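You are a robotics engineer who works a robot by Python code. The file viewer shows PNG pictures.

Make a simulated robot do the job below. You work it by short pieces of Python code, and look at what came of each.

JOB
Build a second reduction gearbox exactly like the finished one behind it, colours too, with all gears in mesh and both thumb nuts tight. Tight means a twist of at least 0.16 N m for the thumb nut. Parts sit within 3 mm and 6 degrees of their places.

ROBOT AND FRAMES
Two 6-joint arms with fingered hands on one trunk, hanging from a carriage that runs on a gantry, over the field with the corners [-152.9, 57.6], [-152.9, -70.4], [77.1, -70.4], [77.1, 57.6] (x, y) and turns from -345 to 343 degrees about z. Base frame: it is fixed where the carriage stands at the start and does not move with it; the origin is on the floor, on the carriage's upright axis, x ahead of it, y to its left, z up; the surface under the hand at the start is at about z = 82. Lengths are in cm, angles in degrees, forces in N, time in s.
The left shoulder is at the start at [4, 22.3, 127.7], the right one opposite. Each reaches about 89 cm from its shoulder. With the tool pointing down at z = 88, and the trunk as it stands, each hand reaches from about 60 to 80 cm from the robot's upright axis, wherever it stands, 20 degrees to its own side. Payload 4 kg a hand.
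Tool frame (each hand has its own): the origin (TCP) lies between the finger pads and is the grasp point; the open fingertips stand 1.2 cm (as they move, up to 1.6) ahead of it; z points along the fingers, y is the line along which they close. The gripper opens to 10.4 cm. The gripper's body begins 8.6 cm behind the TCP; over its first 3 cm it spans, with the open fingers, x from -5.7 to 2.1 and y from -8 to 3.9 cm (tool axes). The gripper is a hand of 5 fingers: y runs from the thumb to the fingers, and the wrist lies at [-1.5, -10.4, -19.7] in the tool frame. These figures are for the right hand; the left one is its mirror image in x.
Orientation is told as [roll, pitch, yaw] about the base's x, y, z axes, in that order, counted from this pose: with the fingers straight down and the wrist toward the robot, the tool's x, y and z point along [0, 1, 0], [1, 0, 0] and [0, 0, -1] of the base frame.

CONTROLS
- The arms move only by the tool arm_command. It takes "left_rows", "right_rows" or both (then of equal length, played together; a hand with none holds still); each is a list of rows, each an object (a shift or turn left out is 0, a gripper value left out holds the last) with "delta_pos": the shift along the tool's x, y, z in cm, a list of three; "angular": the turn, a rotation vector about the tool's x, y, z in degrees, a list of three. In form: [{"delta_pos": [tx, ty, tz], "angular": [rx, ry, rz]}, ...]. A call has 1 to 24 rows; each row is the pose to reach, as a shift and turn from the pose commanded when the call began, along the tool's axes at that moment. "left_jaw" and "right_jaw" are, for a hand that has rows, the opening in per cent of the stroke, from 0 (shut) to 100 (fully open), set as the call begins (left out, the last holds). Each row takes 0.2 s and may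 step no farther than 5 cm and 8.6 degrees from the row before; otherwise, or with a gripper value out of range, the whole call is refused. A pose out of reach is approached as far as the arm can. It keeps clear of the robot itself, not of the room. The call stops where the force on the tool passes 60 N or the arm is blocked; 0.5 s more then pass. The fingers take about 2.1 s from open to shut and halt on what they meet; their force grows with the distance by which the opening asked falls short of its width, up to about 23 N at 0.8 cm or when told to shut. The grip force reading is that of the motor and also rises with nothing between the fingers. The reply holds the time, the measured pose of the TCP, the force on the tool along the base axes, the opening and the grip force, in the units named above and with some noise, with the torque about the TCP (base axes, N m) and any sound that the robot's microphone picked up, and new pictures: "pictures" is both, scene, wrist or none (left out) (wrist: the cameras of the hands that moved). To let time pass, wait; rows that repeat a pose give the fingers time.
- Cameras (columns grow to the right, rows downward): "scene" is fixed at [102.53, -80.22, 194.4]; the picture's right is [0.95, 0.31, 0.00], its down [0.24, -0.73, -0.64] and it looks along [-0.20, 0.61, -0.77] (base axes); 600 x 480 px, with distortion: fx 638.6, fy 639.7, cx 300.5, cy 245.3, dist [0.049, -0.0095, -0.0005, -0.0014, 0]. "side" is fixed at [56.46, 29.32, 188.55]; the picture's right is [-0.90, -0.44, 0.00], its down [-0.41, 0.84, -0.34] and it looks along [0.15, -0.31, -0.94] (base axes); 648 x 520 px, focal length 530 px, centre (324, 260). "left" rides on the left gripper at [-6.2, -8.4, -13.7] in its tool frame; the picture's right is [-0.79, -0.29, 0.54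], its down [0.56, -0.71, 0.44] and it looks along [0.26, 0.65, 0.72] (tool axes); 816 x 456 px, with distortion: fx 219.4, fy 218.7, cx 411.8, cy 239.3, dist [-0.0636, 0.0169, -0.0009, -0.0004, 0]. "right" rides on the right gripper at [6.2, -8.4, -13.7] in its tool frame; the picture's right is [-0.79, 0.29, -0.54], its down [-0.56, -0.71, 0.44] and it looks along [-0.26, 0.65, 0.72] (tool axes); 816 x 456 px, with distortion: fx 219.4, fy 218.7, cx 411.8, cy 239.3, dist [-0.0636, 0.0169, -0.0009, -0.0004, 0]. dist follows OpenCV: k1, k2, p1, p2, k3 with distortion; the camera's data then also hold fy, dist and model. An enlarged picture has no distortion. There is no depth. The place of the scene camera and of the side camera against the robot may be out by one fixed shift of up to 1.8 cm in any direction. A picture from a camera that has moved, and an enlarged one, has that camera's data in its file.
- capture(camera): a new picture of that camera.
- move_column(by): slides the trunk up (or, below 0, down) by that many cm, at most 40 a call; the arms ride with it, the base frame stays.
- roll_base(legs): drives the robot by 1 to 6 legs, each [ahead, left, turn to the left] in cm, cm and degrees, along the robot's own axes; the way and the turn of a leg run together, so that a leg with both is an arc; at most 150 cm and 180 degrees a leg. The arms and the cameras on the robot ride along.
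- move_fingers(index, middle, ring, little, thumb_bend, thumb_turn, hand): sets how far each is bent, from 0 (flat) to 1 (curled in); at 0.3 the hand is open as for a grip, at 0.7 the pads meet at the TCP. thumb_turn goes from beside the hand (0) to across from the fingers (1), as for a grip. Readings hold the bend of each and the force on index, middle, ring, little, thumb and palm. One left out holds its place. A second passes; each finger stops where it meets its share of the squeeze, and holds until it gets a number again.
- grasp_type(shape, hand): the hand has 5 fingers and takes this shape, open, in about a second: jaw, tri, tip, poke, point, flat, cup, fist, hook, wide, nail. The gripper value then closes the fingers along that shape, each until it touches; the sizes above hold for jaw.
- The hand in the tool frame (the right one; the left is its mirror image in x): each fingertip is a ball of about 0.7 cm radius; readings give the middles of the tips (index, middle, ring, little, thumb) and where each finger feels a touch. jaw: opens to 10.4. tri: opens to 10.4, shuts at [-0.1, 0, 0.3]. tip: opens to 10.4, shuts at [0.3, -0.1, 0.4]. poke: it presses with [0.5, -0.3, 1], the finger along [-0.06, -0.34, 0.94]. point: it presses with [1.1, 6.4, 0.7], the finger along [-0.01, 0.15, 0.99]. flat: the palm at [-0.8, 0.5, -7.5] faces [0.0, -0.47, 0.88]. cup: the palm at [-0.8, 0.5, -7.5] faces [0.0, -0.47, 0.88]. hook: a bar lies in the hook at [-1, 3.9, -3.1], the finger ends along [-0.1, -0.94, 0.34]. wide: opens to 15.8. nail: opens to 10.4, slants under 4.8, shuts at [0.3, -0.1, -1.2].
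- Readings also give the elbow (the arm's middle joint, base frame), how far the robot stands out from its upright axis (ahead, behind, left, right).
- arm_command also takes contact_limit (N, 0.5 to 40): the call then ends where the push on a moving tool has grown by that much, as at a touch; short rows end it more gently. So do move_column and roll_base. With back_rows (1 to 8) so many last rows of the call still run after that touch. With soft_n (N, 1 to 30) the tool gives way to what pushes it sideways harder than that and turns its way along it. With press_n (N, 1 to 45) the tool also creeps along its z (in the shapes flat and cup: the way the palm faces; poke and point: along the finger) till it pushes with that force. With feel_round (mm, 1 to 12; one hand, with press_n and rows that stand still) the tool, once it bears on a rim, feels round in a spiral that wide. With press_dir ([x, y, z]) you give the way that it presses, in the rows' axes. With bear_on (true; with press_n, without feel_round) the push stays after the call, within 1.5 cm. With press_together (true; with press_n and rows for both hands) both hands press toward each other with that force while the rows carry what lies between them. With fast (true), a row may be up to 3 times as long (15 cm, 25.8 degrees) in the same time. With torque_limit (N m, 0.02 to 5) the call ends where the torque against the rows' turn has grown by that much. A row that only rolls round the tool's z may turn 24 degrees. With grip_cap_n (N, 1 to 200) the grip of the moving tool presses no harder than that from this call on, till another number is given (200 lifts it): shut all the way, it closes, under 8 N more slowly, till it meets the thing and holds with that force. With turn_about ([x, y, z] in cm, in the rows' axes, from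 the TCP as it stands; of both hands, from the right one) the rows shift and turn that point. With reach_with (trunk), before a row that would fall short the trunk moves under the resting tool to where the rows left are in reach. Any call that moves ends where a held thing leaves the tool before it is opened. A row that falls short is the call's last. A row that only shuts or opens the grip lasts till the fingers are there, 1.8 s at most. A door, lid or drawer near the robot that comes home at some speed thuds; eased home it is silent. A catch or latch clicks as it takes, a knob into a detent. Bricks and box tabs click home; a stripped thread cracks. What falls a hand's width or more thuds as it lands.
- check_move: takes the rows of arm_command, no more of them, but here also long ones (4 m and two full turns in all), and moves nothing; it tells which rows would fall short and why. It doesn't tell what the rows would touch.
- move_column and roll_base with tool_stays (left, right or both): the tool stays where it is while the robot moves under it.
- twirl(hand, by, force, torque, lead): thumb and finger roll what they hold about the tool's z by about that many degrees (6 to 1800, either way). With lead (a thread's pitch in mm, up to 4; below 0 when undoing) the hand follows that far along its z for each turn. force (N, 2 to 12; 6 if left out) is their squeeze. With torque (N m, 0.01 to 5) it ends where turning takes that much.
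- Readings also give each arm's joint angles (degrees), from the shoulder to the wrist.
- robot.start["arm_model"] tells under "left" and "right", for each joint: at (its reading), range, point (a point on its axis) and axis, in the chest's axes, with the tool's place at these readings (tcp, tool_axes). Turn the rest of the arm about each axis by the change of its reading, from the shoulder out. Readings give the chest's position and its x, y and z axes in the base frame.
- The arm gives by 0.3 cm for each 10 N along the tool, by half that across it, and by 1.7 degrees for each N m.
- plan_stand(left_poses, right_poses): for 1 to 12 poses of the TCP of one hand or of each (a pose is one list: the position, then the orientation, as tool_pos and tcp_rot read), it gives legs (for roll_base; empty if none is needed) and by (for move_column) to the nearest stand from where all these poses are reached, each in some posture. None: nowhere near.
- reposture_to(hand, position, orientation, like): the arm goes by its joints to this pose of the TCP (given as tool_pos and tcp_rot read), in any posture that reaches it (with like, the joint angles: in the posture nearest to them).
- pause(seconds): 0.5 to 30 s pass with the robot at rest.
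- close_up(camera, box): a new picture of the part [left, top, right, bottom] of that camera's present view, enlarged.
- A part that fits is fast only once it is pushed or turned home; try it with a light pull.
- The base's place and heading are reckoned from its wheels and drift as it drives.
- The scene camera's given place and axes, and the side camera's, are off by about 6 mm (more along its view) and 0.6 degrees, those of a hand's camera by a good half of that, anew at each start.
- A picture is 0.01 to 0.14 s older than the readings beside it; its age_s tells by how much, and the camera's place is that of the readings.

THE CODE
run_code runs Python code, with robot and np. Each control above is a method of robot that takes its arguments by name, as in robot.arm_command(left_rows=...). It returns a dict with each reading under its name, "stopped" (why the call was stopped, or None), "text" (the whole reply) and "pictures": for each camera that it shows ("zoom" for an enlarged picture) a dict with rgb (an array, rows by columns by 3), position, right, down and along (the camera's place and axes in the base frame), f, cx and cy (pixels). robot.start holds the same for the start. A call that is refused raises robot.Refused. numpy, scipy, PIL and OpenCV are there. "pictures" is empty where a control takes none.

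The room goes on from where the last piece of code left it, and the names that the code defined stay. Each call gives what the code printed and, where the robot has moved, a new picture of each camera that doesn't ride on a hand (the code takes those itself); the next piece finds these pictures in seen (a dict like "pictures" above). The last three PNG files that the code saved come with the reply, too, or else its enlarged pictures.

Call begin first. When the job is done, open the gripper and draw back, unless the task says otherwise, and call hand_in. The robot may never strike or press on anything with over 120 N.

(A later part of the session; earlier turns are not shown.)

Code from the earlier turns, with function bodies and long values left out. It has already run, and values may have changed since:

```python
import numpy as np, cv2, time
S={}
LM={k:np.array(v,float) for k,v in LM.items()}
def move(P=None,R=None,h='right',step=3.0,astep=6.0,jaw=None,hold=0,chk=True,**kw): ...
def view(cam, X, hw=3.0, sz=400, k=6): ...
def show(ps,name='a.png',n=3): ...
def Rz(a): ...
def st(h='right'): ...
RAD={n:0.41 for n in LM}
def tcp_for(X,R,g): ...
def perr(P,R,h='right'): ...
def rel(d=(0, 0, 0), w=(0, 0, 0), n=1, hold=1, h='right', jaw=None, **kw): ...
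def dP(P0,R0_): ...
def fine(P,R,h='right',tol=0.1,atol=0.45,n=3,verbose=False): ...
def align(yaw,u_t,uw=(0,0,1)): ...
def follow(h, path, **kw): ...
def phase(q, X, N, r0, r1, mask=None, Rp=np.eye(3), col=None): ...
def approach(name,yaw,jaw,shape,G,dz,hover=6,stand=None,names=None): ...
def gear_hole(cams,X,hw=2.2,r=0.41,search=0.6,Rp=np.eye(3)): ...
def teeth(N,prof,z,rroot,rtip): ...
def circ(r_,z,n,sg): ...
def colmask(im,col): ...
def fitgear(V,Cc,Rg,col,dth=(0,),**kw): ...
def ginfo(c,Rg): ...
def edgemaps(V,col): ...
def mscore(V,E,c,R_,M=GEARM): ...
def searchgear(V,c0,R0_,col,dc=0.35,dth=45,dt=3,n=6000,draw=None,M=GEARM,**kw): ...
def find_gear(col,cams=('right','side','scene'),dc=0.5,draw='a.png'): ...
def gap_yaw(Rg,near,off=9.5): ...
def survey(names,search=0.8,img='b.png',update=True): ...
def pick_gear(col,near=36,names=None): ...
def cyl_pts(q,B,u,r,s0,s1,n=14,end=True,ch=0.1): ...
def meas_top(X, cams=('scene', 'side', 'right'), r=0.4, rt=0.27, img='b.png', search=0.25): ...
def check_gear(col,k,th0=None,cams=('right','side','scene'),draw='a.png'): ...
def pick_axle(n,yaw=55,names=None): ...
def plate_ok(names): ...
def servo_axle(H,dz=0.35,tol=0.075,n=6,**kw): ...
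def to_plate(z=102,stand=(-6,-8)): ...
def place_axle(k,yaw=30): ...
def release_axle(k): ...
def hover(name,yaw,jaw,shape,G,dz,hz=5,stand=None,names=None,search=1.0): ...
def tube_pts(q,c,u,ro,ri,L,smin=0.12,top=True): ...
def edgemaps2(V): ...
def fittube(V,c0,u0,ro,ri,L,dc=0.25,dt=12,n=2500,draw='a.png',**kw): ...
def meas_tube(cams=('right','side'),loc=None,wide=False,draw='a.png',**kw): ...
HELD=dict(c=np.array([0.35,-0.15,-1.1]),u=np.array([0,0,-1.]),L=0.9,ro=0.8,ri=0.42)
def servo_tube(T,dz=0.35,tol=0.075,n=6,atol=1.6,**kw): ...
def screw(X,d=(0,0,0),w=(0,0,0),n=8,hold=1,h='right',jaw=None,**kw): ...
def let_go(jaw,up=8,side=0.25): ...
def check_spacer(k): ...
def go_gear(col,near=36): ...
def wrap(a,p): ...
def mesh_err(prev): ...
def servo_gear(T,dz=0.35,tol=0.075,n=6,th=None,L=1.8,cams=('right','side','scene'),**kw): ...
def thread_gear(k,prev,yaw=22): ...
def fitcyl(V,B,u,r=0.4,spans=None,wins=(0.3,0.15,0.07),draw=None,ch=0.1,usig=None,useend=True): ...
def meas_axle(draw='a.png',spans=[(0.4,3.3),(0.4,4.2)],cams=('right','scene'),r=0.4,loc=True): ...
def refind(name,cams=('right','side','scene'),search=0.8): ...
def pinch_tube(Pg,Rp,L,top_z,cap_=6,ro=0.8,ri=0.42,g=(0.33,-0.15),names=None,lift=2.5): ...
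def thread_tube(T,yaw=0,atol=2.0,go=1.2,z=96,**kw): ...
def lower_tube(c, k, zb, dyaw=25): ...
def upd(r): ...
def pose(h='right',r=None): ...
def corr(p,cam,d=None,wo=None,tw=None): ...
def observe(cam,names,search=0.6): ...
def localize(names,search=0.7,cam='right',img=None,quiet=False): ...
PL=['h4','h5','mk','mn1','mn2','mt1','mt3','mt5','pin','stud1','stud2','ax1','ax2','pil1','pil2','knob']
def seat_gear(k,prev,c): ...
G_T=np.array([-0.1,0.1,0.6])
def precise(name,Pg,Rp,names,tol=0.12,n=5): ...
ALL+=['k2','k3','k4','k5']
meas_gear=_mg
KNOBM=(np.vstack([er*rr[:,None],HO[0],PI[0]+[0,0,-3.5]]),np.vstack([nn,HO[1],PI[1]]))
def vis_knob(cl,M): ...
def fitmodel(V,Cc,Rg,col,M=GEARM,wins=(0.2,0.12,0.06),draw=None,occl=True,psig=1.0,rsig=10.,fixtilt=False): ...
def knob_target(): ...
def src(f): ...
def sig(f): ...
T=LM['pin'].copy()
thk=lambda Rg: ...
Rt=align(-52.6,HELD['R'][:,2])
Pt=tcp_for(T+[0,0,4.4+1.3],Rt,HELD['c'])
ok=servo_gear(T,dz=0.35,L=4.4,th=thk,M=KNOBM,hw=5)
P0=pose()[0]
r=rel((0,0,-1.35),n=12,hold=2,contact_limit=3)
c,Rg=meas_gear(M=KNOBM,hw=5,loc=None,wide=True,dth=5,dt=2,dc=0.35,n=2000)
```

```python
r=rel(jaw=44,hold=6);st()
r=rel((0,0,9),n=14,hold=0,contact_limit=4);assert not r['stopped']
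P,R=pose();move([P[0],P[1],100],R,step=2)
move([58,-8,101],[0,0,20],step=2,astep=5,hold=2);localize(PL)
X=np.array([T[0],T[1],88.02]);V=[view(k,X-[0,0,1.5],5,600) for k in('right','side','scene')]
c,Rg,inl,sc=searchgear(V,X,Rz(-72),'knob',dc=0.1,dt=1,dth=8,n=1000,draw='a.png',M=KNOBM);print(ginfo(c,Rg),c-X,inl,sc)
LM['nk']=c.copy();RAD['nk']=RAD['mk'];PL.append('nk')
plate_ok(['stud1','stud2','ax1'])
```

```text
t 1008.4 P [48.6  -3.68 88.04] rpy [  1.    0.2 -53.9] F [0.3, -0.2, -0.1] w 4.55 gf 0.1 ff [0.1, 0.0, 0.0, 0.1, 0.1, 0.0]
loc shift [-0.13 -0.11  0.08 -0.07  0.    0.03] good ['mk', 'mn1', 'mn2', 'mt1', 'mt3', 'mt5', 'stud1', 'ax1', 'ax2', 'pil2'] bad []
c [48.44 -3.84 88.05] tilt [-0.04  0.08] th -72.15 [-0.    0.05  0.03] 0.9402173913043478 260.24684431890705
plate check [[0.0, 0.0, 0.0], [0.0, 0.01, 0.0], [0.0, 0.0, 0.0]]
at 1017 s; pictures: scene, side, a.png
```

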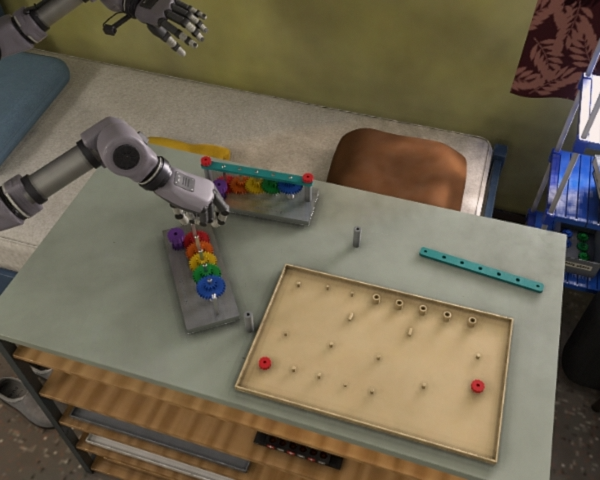

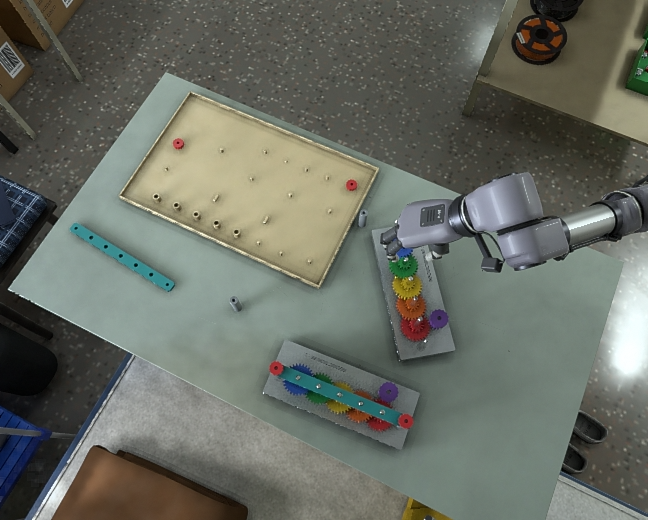

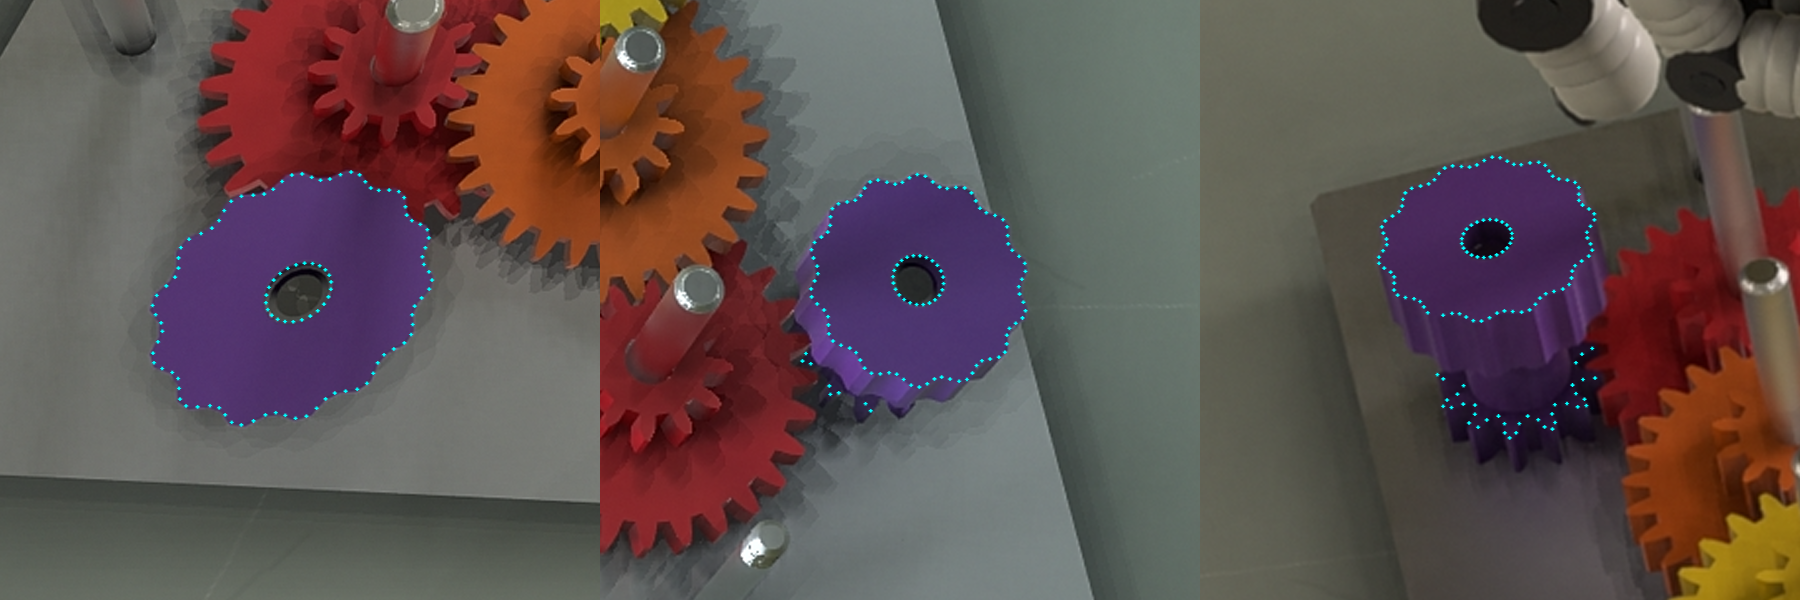

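```python
PL.remove('pil1');ALL.remove('pil1')
print(G_T)
NM=list(dict.fromkeys(PL+['nut1','br1','k2','k3','k4']))
Pg,Rp=hover('pil1',28,32,'tri',G_T,-0.75,hz=5,names=NM)
st();print(Pg,S['right_fingertips'])
show([view(k,LM['pil1']+[-2,0,2],8,600) for k in('right','scene','side')],'a.png',3)
```

```text
[-0.1  0.1  0.6]
loc shift [-0.02 -0.12 -0.09  0.15  0.02 -0.03] good ['mn2', 'stud2', 'pil2', 'br1', 'k2', 'k3', 'k4'] bad []
pil1 seen at [[-0.01, 0.0, 0.0], [0.0, 0.01, 0.0], [0.0, -0.0, 0.0]]
loc shift [ 0.22 -0.1   0.02  0.02  0.02 -0.07] good ['stud2', 'pil2', 'br1', 'k2', 'k3', 'k4'] bad []
t 1023.1 P [ 70.66 -18.28  92.07] rpy [-0.1   0.1  27.99] F [0.2, 0.7, -0.9] w 3.37 gf 0.1 ff [0.1, 0.0, 0.0, 0.1, 0.0, 0.1]
[ 70.73 -18.24  87.05] [[0.75, 2.45, 0.3], [-0.94, 2.47, 0.45], [-2.64, -0.69, -5.47], [-4.18, -0.99, -6.14], [-0.02, -2.38, 0.31]]
at 1023 s; pictures: scene, side, c.png, a.png
```

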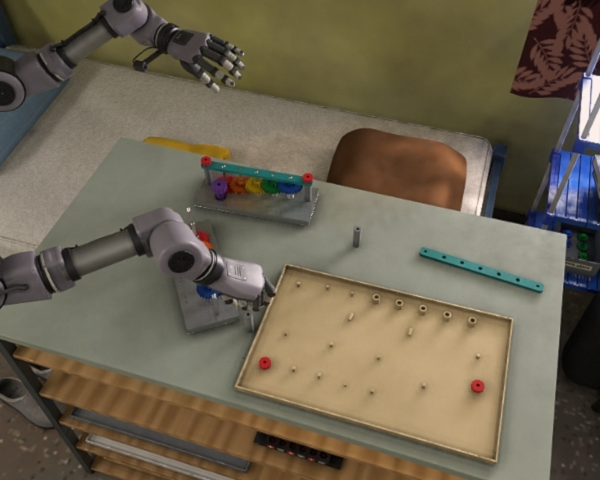

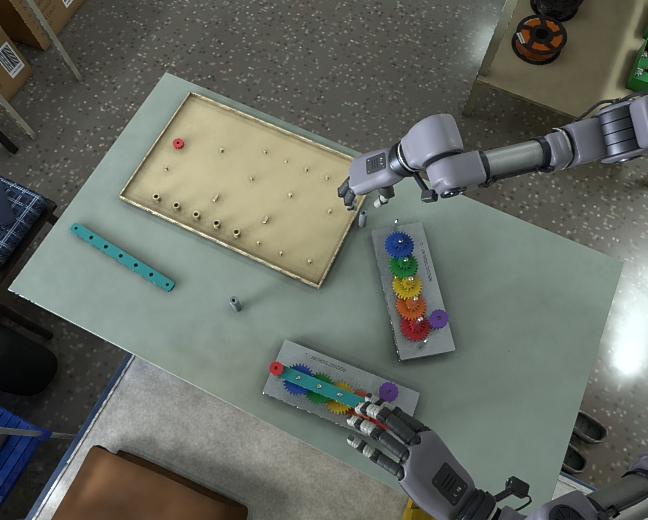

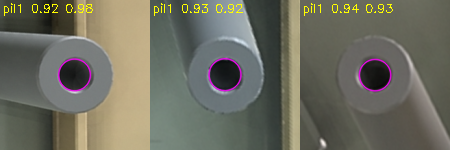

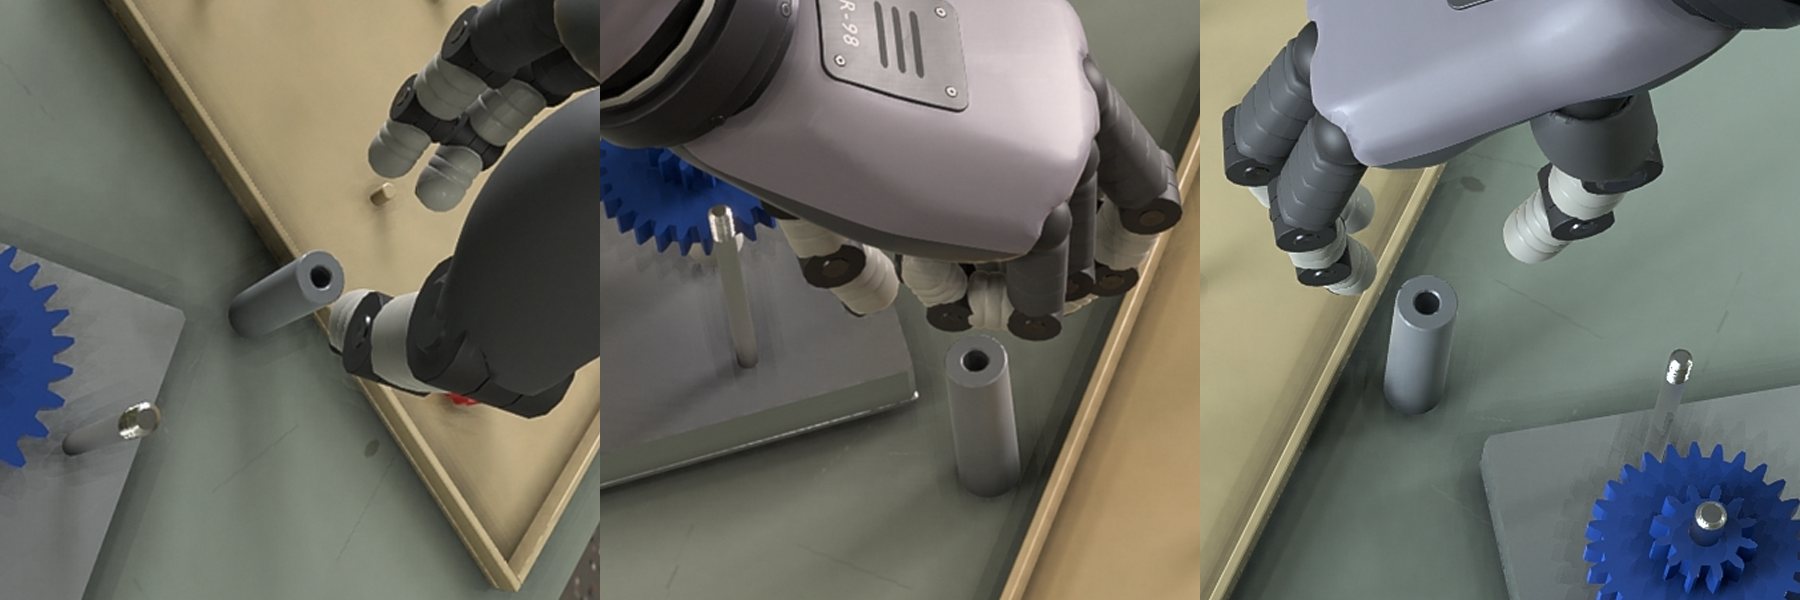

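```python
def pinch_pillar(name,Pg,Rp,NM):
    nm=NM+[name]
    r=move(Pg+[0,0,1.3],Rp,step=0.6,hold=2,contact_limit=3);assert not r['stopped']
    localize(nm,search=0.4);fine(Pg+[0,0,1.3],Rp,tol=0.15)
    r=move(Pg,Rp,step=0.4,hold=2,contact_limit=3);assert not r['stopped']
    precise('',Pg,Rp,nm);st();z0=pose()[0][2]
    V=[view(k,LM[name]-[0,0,1.5],4.5,450) for k in('right','scene','side')]
    r=rel(jaw=0,hold=9,grip_cap_n=7);st();print(S['right_fingertips'],S.get('right_touch'))
    V+=[view(k,LM[name]-[0,0,1.5],4.5,450) for k in('right','scene','side')];show(V,'b.png',3)
    r=rel((0,0,2.5),n=5,hold=3);st();print(S.get('right_touch'))
    HELD.clear();HELD.update(c=np.array([-0.1,0.1,z0-87.2]),u=np.array([0,0,-1.]),L=5.6,ro=0.8,ri=0.34)
    return meas_tube(cams=('right','side','scene'),loc=NM,wide=True)
c,u=pinch_pillar('pil1',Pg,Rp,NM)
```

```text
loc shift [ 0.01  0.1  -0.04 -0.14  0.01 -0.07] good ['pil2', 'br1', 'k2', 'k3', 'k4', 'pil1'] bad []
   err [ 0.07  0.13 -0.12]
   err [ 0.13 -0.11  0.1 ]
   err [-0.02  0.17 -0.01]
   err [-0.08  0.2   0.07]
   err [ 0.11 -0.06 -0.12]
t 1031.1 P [ 70.62 -18.19  87.18] rpy [-0.03 -0.48 28.02] F [0.3, 0.0, -0.5] w 3.37 gf 0.0 ff [0.1, 0.1, 0.0, 0.0, 0.0, 0.0]
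t 1034.0 P [ 70.63 -18.2   87.18] rpy [ 0.   -0.4  28.02] F [0.3, -0.6, 0.0] w 0.9 gf 6.9 ff [3.8, 2.7, 0.0, 0.1, 6.5, 0.0]
[[0.54, 0.82, 0.49], [-1.04, 1.02, 0.36], [-2.69, -0.5, -6.49], [-4.32, -0.7, -7.05], [-0.04, -1.62, 0.31]] [[0.32, 0.38, 0.35], [-0.8, 0.54, 0.34], None, None, [-0.11, -0.95, 0.37]]
t 1035.7 P [ 70.61 -18.1   89.51] rpy [ 0.   -0.4  28.02] F [-0.2, -0.4, -0.5] w 0.89 gf 7.4 ff [3.9, 2.7, 0.1, 0.0, 6.4, 0.0]
[[0.26, 0.43, 0.37], [-0.75, 0.48, 0.4], None, None, [-0.11, -1.06, 0.31]]
top [ 70.73 -18.43  89.69] tilt [-0.6  1.6] sc 0.43 tool [-0.28 -0.14 -0.25] [1.61 0.65]
at 1036 s; pictures: scene, side, b.png, a.png
```

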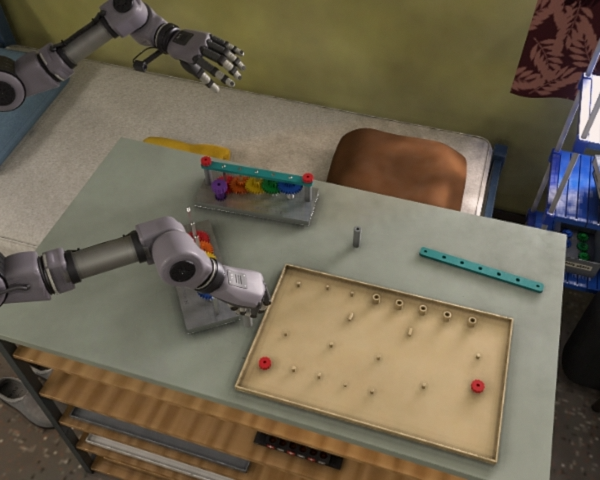

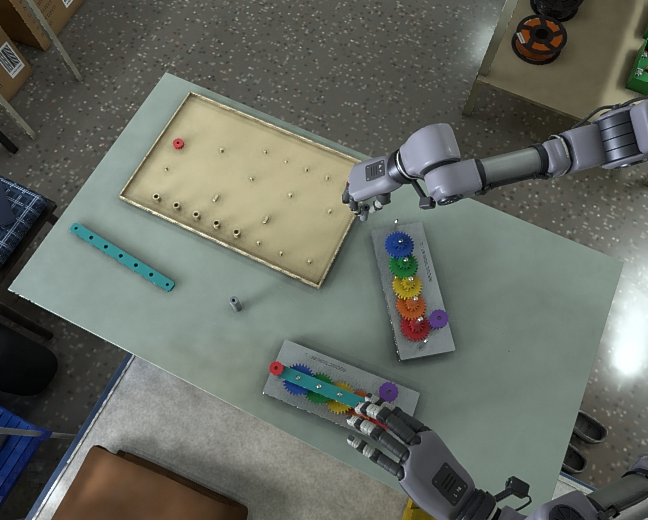

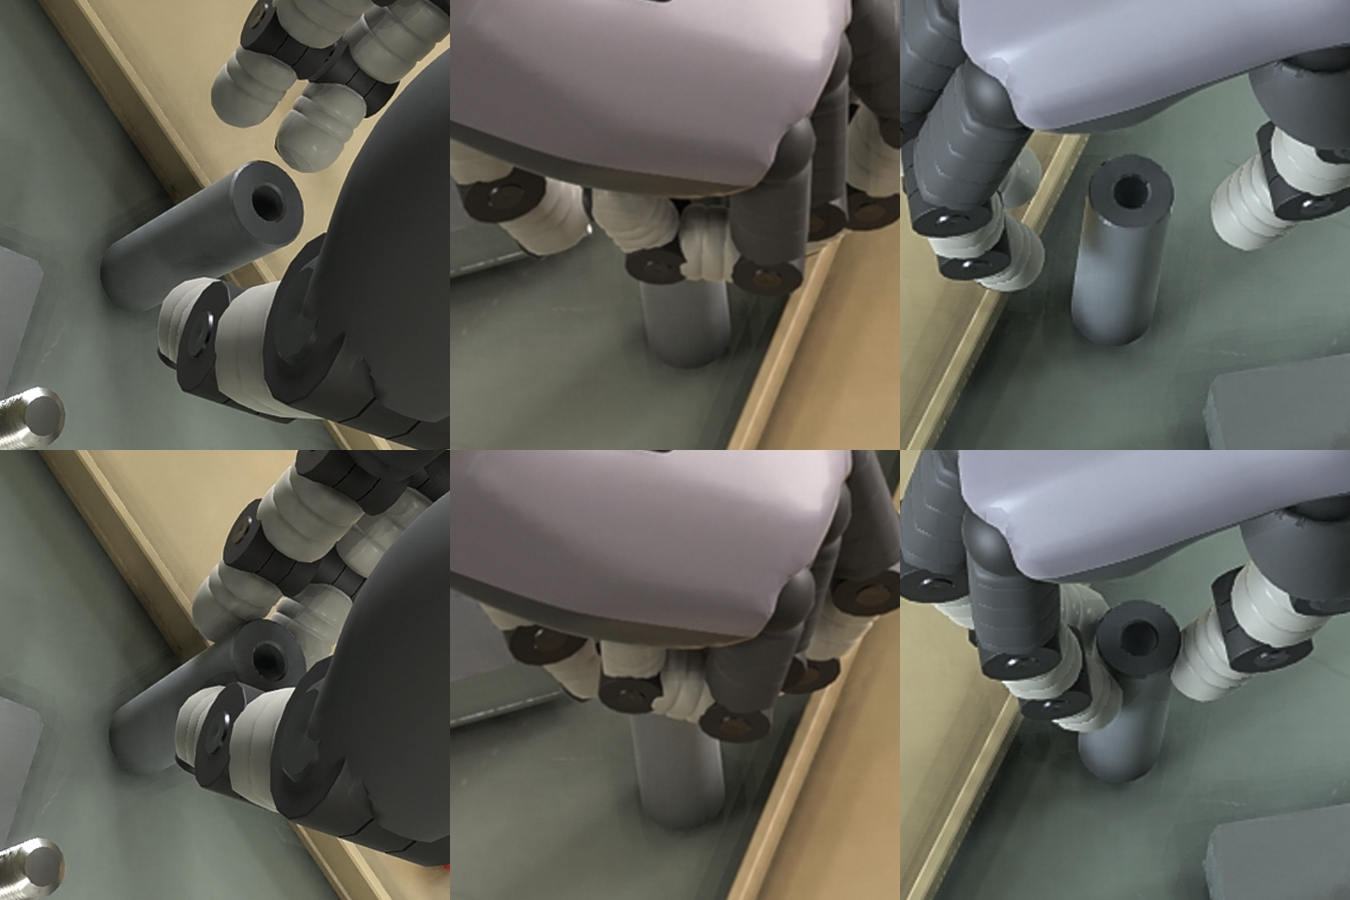

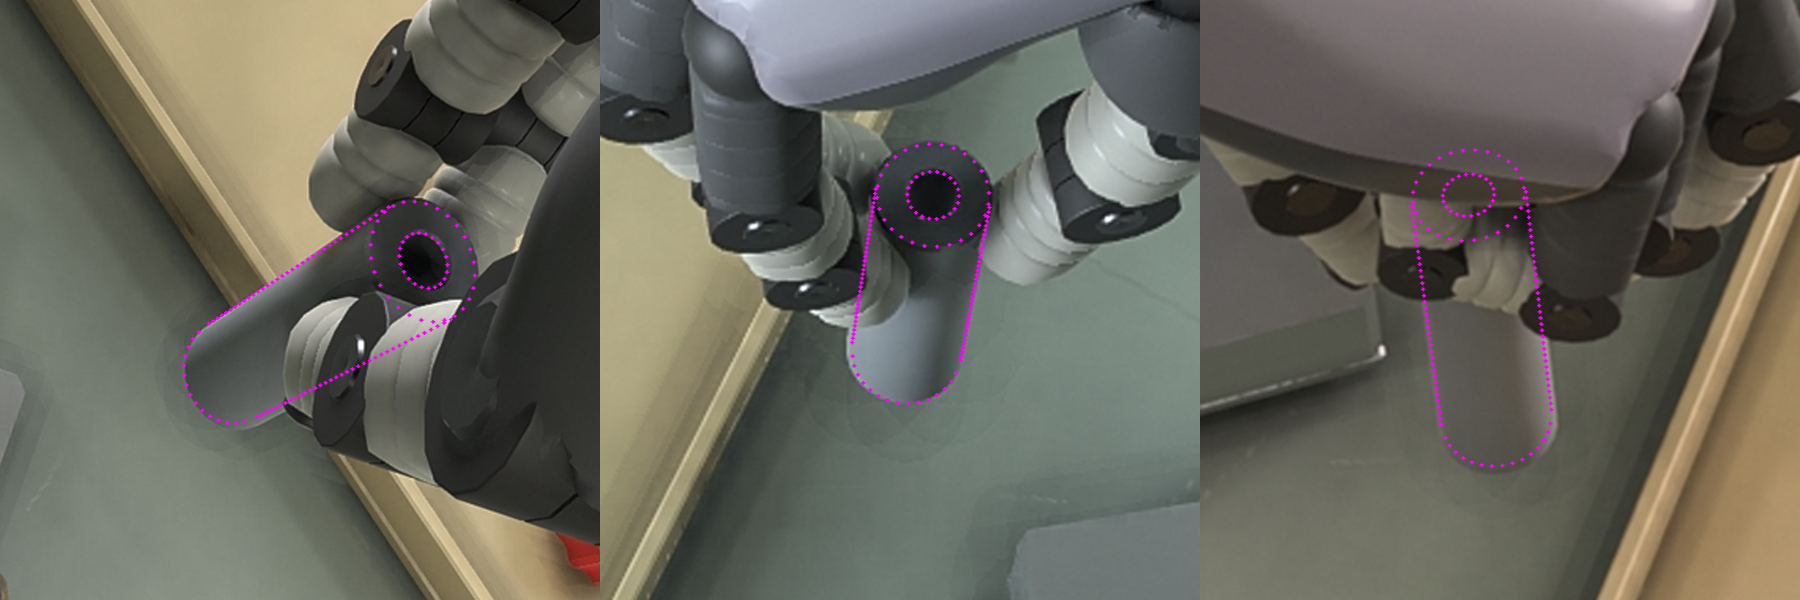

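```python
r=rel((0,0,9.5),n=10,hold=2);st()
localize(NM)
V=[view(k,LM['pil2']-[0,0,2.8],4.2,600) for k in('right','side','scene')]
for ro in(0.8,0.82,0.84,0.86):
  for L in (5.6,):
    c,u,sc=fittube(V,LM['pil2'],np.array([0,0,1.]),ro,0.34,L,dc=0.05,dt=0.5,n=200,draw='b.png' if ro==0.84 else None);print(ro,L,c-LM['pil2'],np.degrees(u[:2]),sc)
P,R=pose();c0=P+R@HELD['c'];u0=R@HELD['u'];V=[view(k,c0-u0*2.8,4.2,600) for k in('right','side','scene')]
for ro in(0.8,0.82,0.84,0.86):
    c,u,sc=fittube(V,c0,u0,ro,0.34,5.6,dc=0.25,dt=3,n=1500,draw='a.png' if ro==0.84 else None);print(ro,c,np.degrees(u[:2]),sc)
```

```text
t 1038.4 P [ 70.68 -18.09  98.95] rpy [ 0.   -0.4  28.01] F [0.1, 1.2, 0.5] w 0.87 gf 6.7 ff [3.6, 2.9, 0.1, 0.1, 6.4, 0.0]
loc shift [ 0.07  0.03  0.12 -0.03 -0.02 -0.06] good ['mn2', 'mt3', 'mt5', 'stud2', 'ax2', 'pil2', 'nut1', 'br1', 'k2', 'k3', 'k4'] bad []
0.8 5.6 [-0.   -0.02  0.03] [0.28 0.96] 0.7508454722166764
0.82 5.6 [-0.02 -0.02  0.05] [0.35 0.27] 0.7758087044102133
0.84 5.6 [ 0.   -0.    0.03] [0.25 0.21] 0.8016179690206574
0.86 5.6 [ 0.01 -0.    0.02] [0.2 0.2] 0.8214348419831312
0.8 [ 70.81 -18.42  99.17] [1.37 1.25] 0.5053346078130846
0.82 [ 70.85 -18.42  99.16] [1.51 1.36] 0.526556659019952
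0.84 [ 70.82 -18.42  99.19] [1.05 1.45] 0.5284171528632476
0.86 [ 70.82 -18.41  99.2 ] [0.93 1.64] 0.4974376540543252
at 1038 s; pictures: scene, side, b.png, a.png
```

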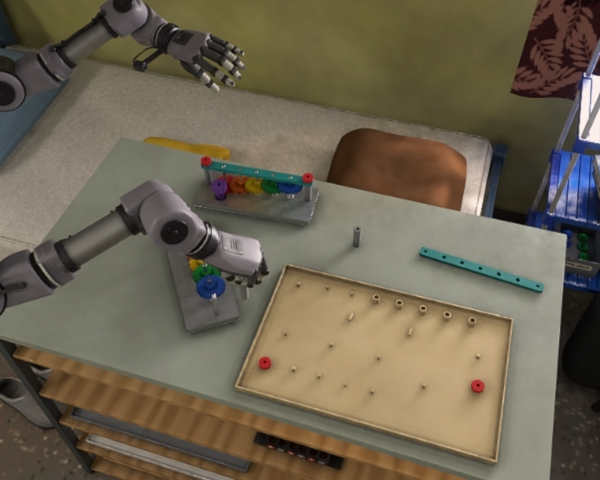

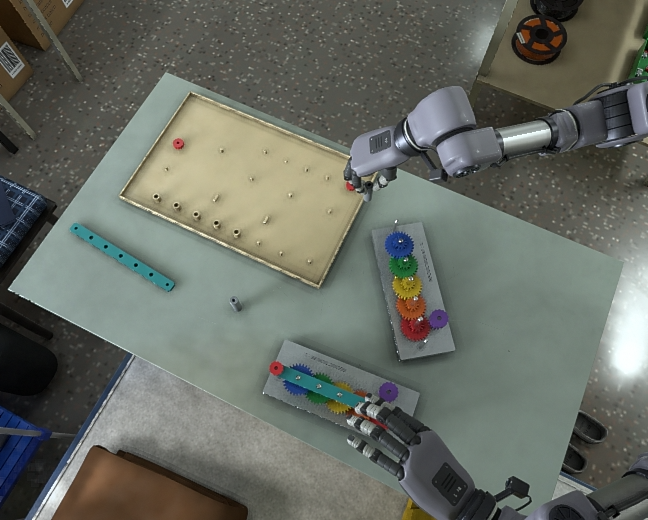

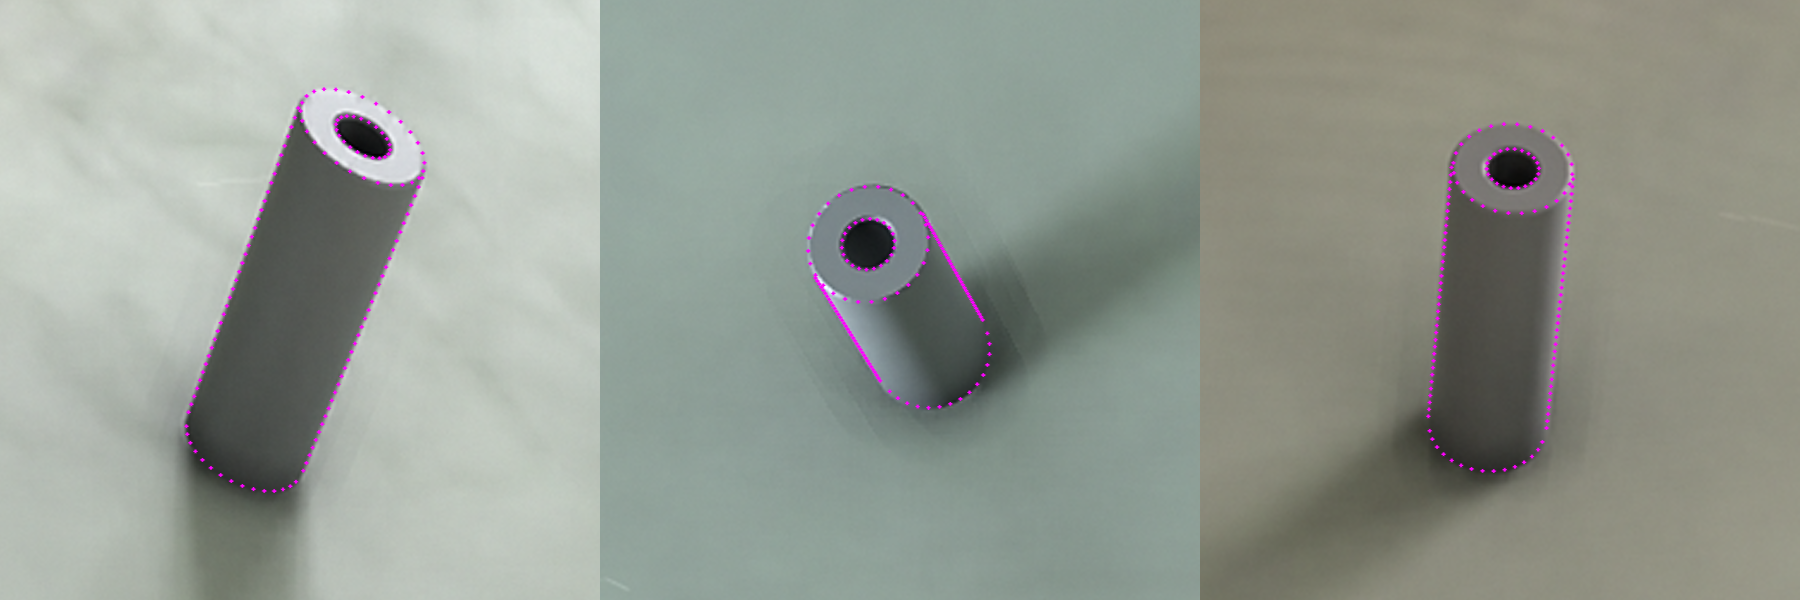

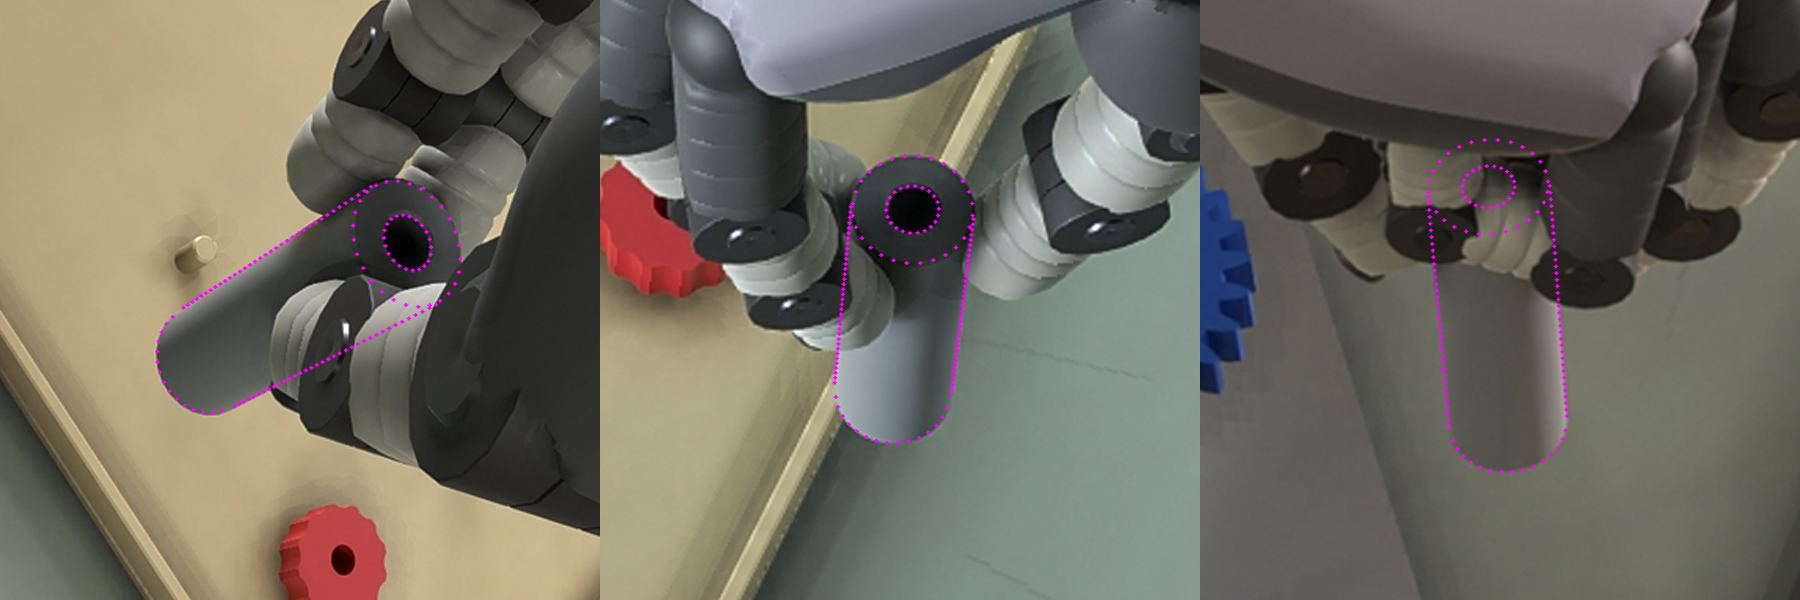

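```python
HELD['ro']=0.85;C3=('right','side','scene')
P,R=pose();HELD.update(c=R.T@(c-P),u=R.T@u)
PL0=list(PL);PL[:]=NM
plate_ok(['stud1','stud2','ax1'])
T=LM['stud2'].copy();L=5.6
Rt=align(20,HELD['u']);Pt=tcp_for(T+[0,0,L+2.5],Rt,HELD['c'])
move(Pt+[0,0,1.5],Rt,step=1.5,astep=4,hold=2);localize(PL);meas_tube(cams=C3,wide=True,dc=0.2,dt=3,n=1500)
Rt=align(20,HELD['u']);Pt=tcp_for(T+[0,0,L+1.2],Rt,HELD['c']);move(Pt,Rt,step=0.8,hold=2)
PL.remove('stud2')
print(servo_tube(T,atol=1.0,cams=C3));st()
show([view(k,T+[0,0,0.3],2.5,450) for k in('right','scene','side','left')],'b.png',4)
```

```text
plate check [[0.0, 0.0, 0.0], [0.0, 0.01, 0.0], [-0.01, -0.02, 0.0]]
loc shift [-0.11  0.03 -0.06  0.08 -0.04 -0.07] good ['mn2', 'mt5', 'stud2', 'ax1', 'ax2', 'pil2', 'nk', 'br1', 'k2', 'k3', 'k4'] bad []
top [ 63.7  -18.25 100.46] tilt [-0.73  1.04] sc 0.56 tool [-0.4  -0.16 -0.08] [2.06 1.61]
top [ 63.71 -17.93  97.69] tilt [0.6  0.37] sc 0.53 tool [-0.32 -0.14 -0.05] [2.35 2.26]
   e [ 0.09 -0.11 -0.9 ] w [ 0.37 -0.6   0.  ]
top [ 63.73 -17.96  96.82] tilt [-0.    0.39] sc 0.52 tool [-0.38  0.01  0.03] [2.53 2.3 ]
   e [ 0.02 -0.08 -0.03] w [ 0.39  0.   -0.  ]
top [ 63.77 -18.08  96.8 ] tilt [-0.    0.29] sc 0.51 tool [-0.37  0.13 -0.08] [2.49 2.14]
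   e [-0.02  0.03 -0.01] w [ 0.29  0.   -0.  ]
True
t 1043.2 P [ 63.52 -17.77  96.74] rpy [ 2.22 -2.05 19.82] F [0.4, -0.1, -0.2] w 0.76 gf 6.6 ff [4.0, 3.0, 0.0, 0.0, 6.6, 0.1]
at 1043 s; pictures: scene, side, a.png, b.png
```

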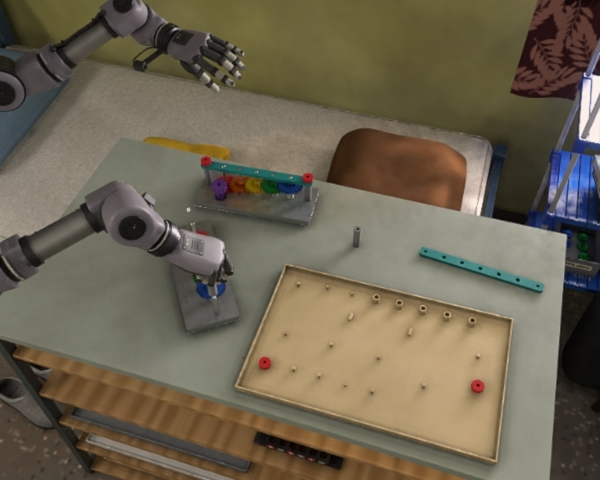

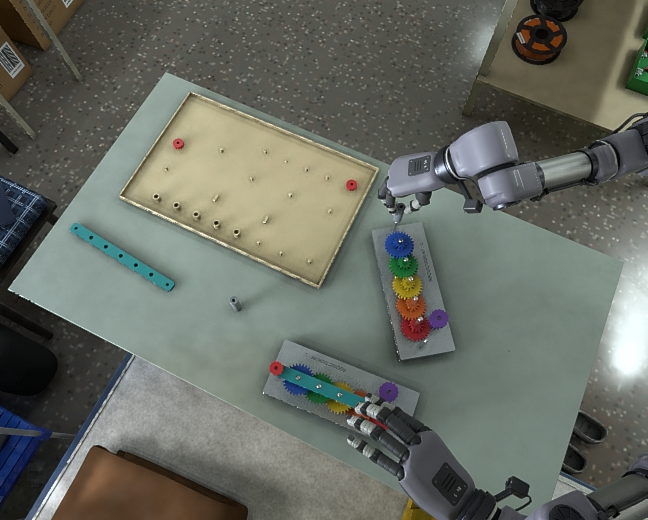

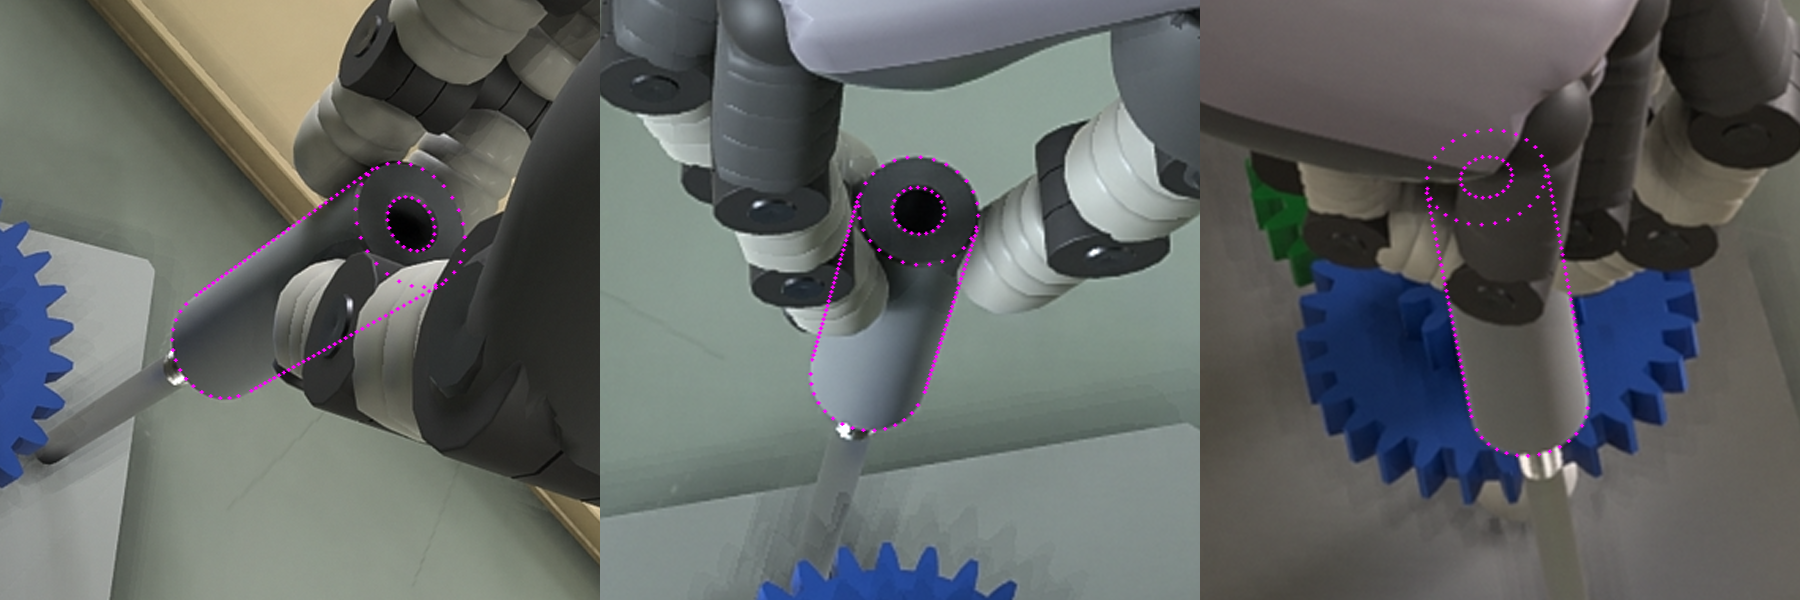

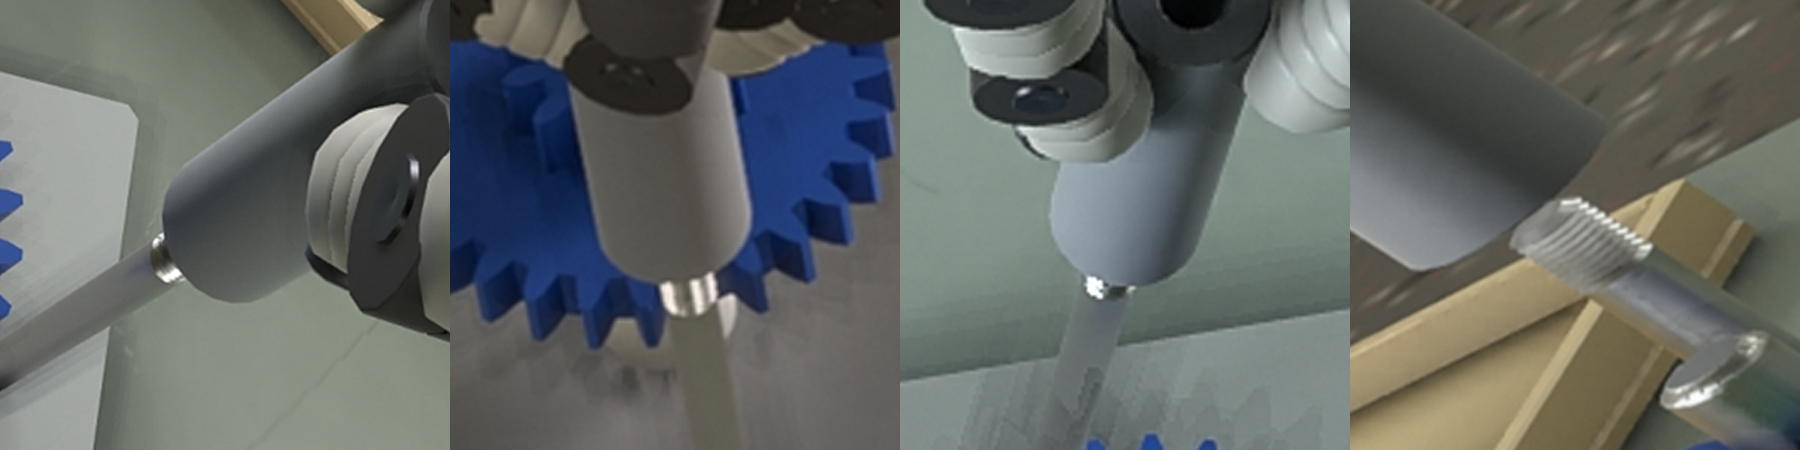

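```python
P0=pose()[0];r=rel((0,0,-1.3),n=9,hold=2,contact_limit=2.5);print(pose()[0]-P0);st()
c,u=meas_tube(cams=C3,loc=PL)
if not r['stopped'] and c[2]<95.8:
    r=rel((0,0,-3.0),n=15,hold=2,contact_limit=3);st()
    c,u=meas_tube(cams=C3,loc=PL)
show([view(k,T+[0,0,-1],4,450) for k in('right','scene','side','left')],'b.png',4)
```

```text
[ 0.23 -0.17 -1.3 ]
t 1045.6 P [ 63.75 -17.94  95.44] rpy [ 2.2  -2.1  19.82] F [0.1, 0.1, -0.3] w 0.75 gf 6.9 ff [4.4, 2.8, 0.1, 0.1, 6.6, 0.0]
top [ 63.9  -18.05  95.49] tilt [0.8  0.34] sc 0.48 tool [-0.43 -0.01  0.02] [2.24 2.95]
t 1049.2 P [ 63.76 -17.51  92.51] rpy [ 2.2  -2.1  19.86] F [-1.2, 0.8, 0.4] w 0.76 gf 7.0 ff [4.2, 2.7, 0.1, 0.0, 6.6, 0.0]
top [ 63.88 -18.12  92.46] tilt [ 1.43 -0.17] sc 0.46 tool [-0.41 -0.18 -0.04] [1.46 3.4 ]
at 1049 s; pictures: scene, side, a.png, b.png
```

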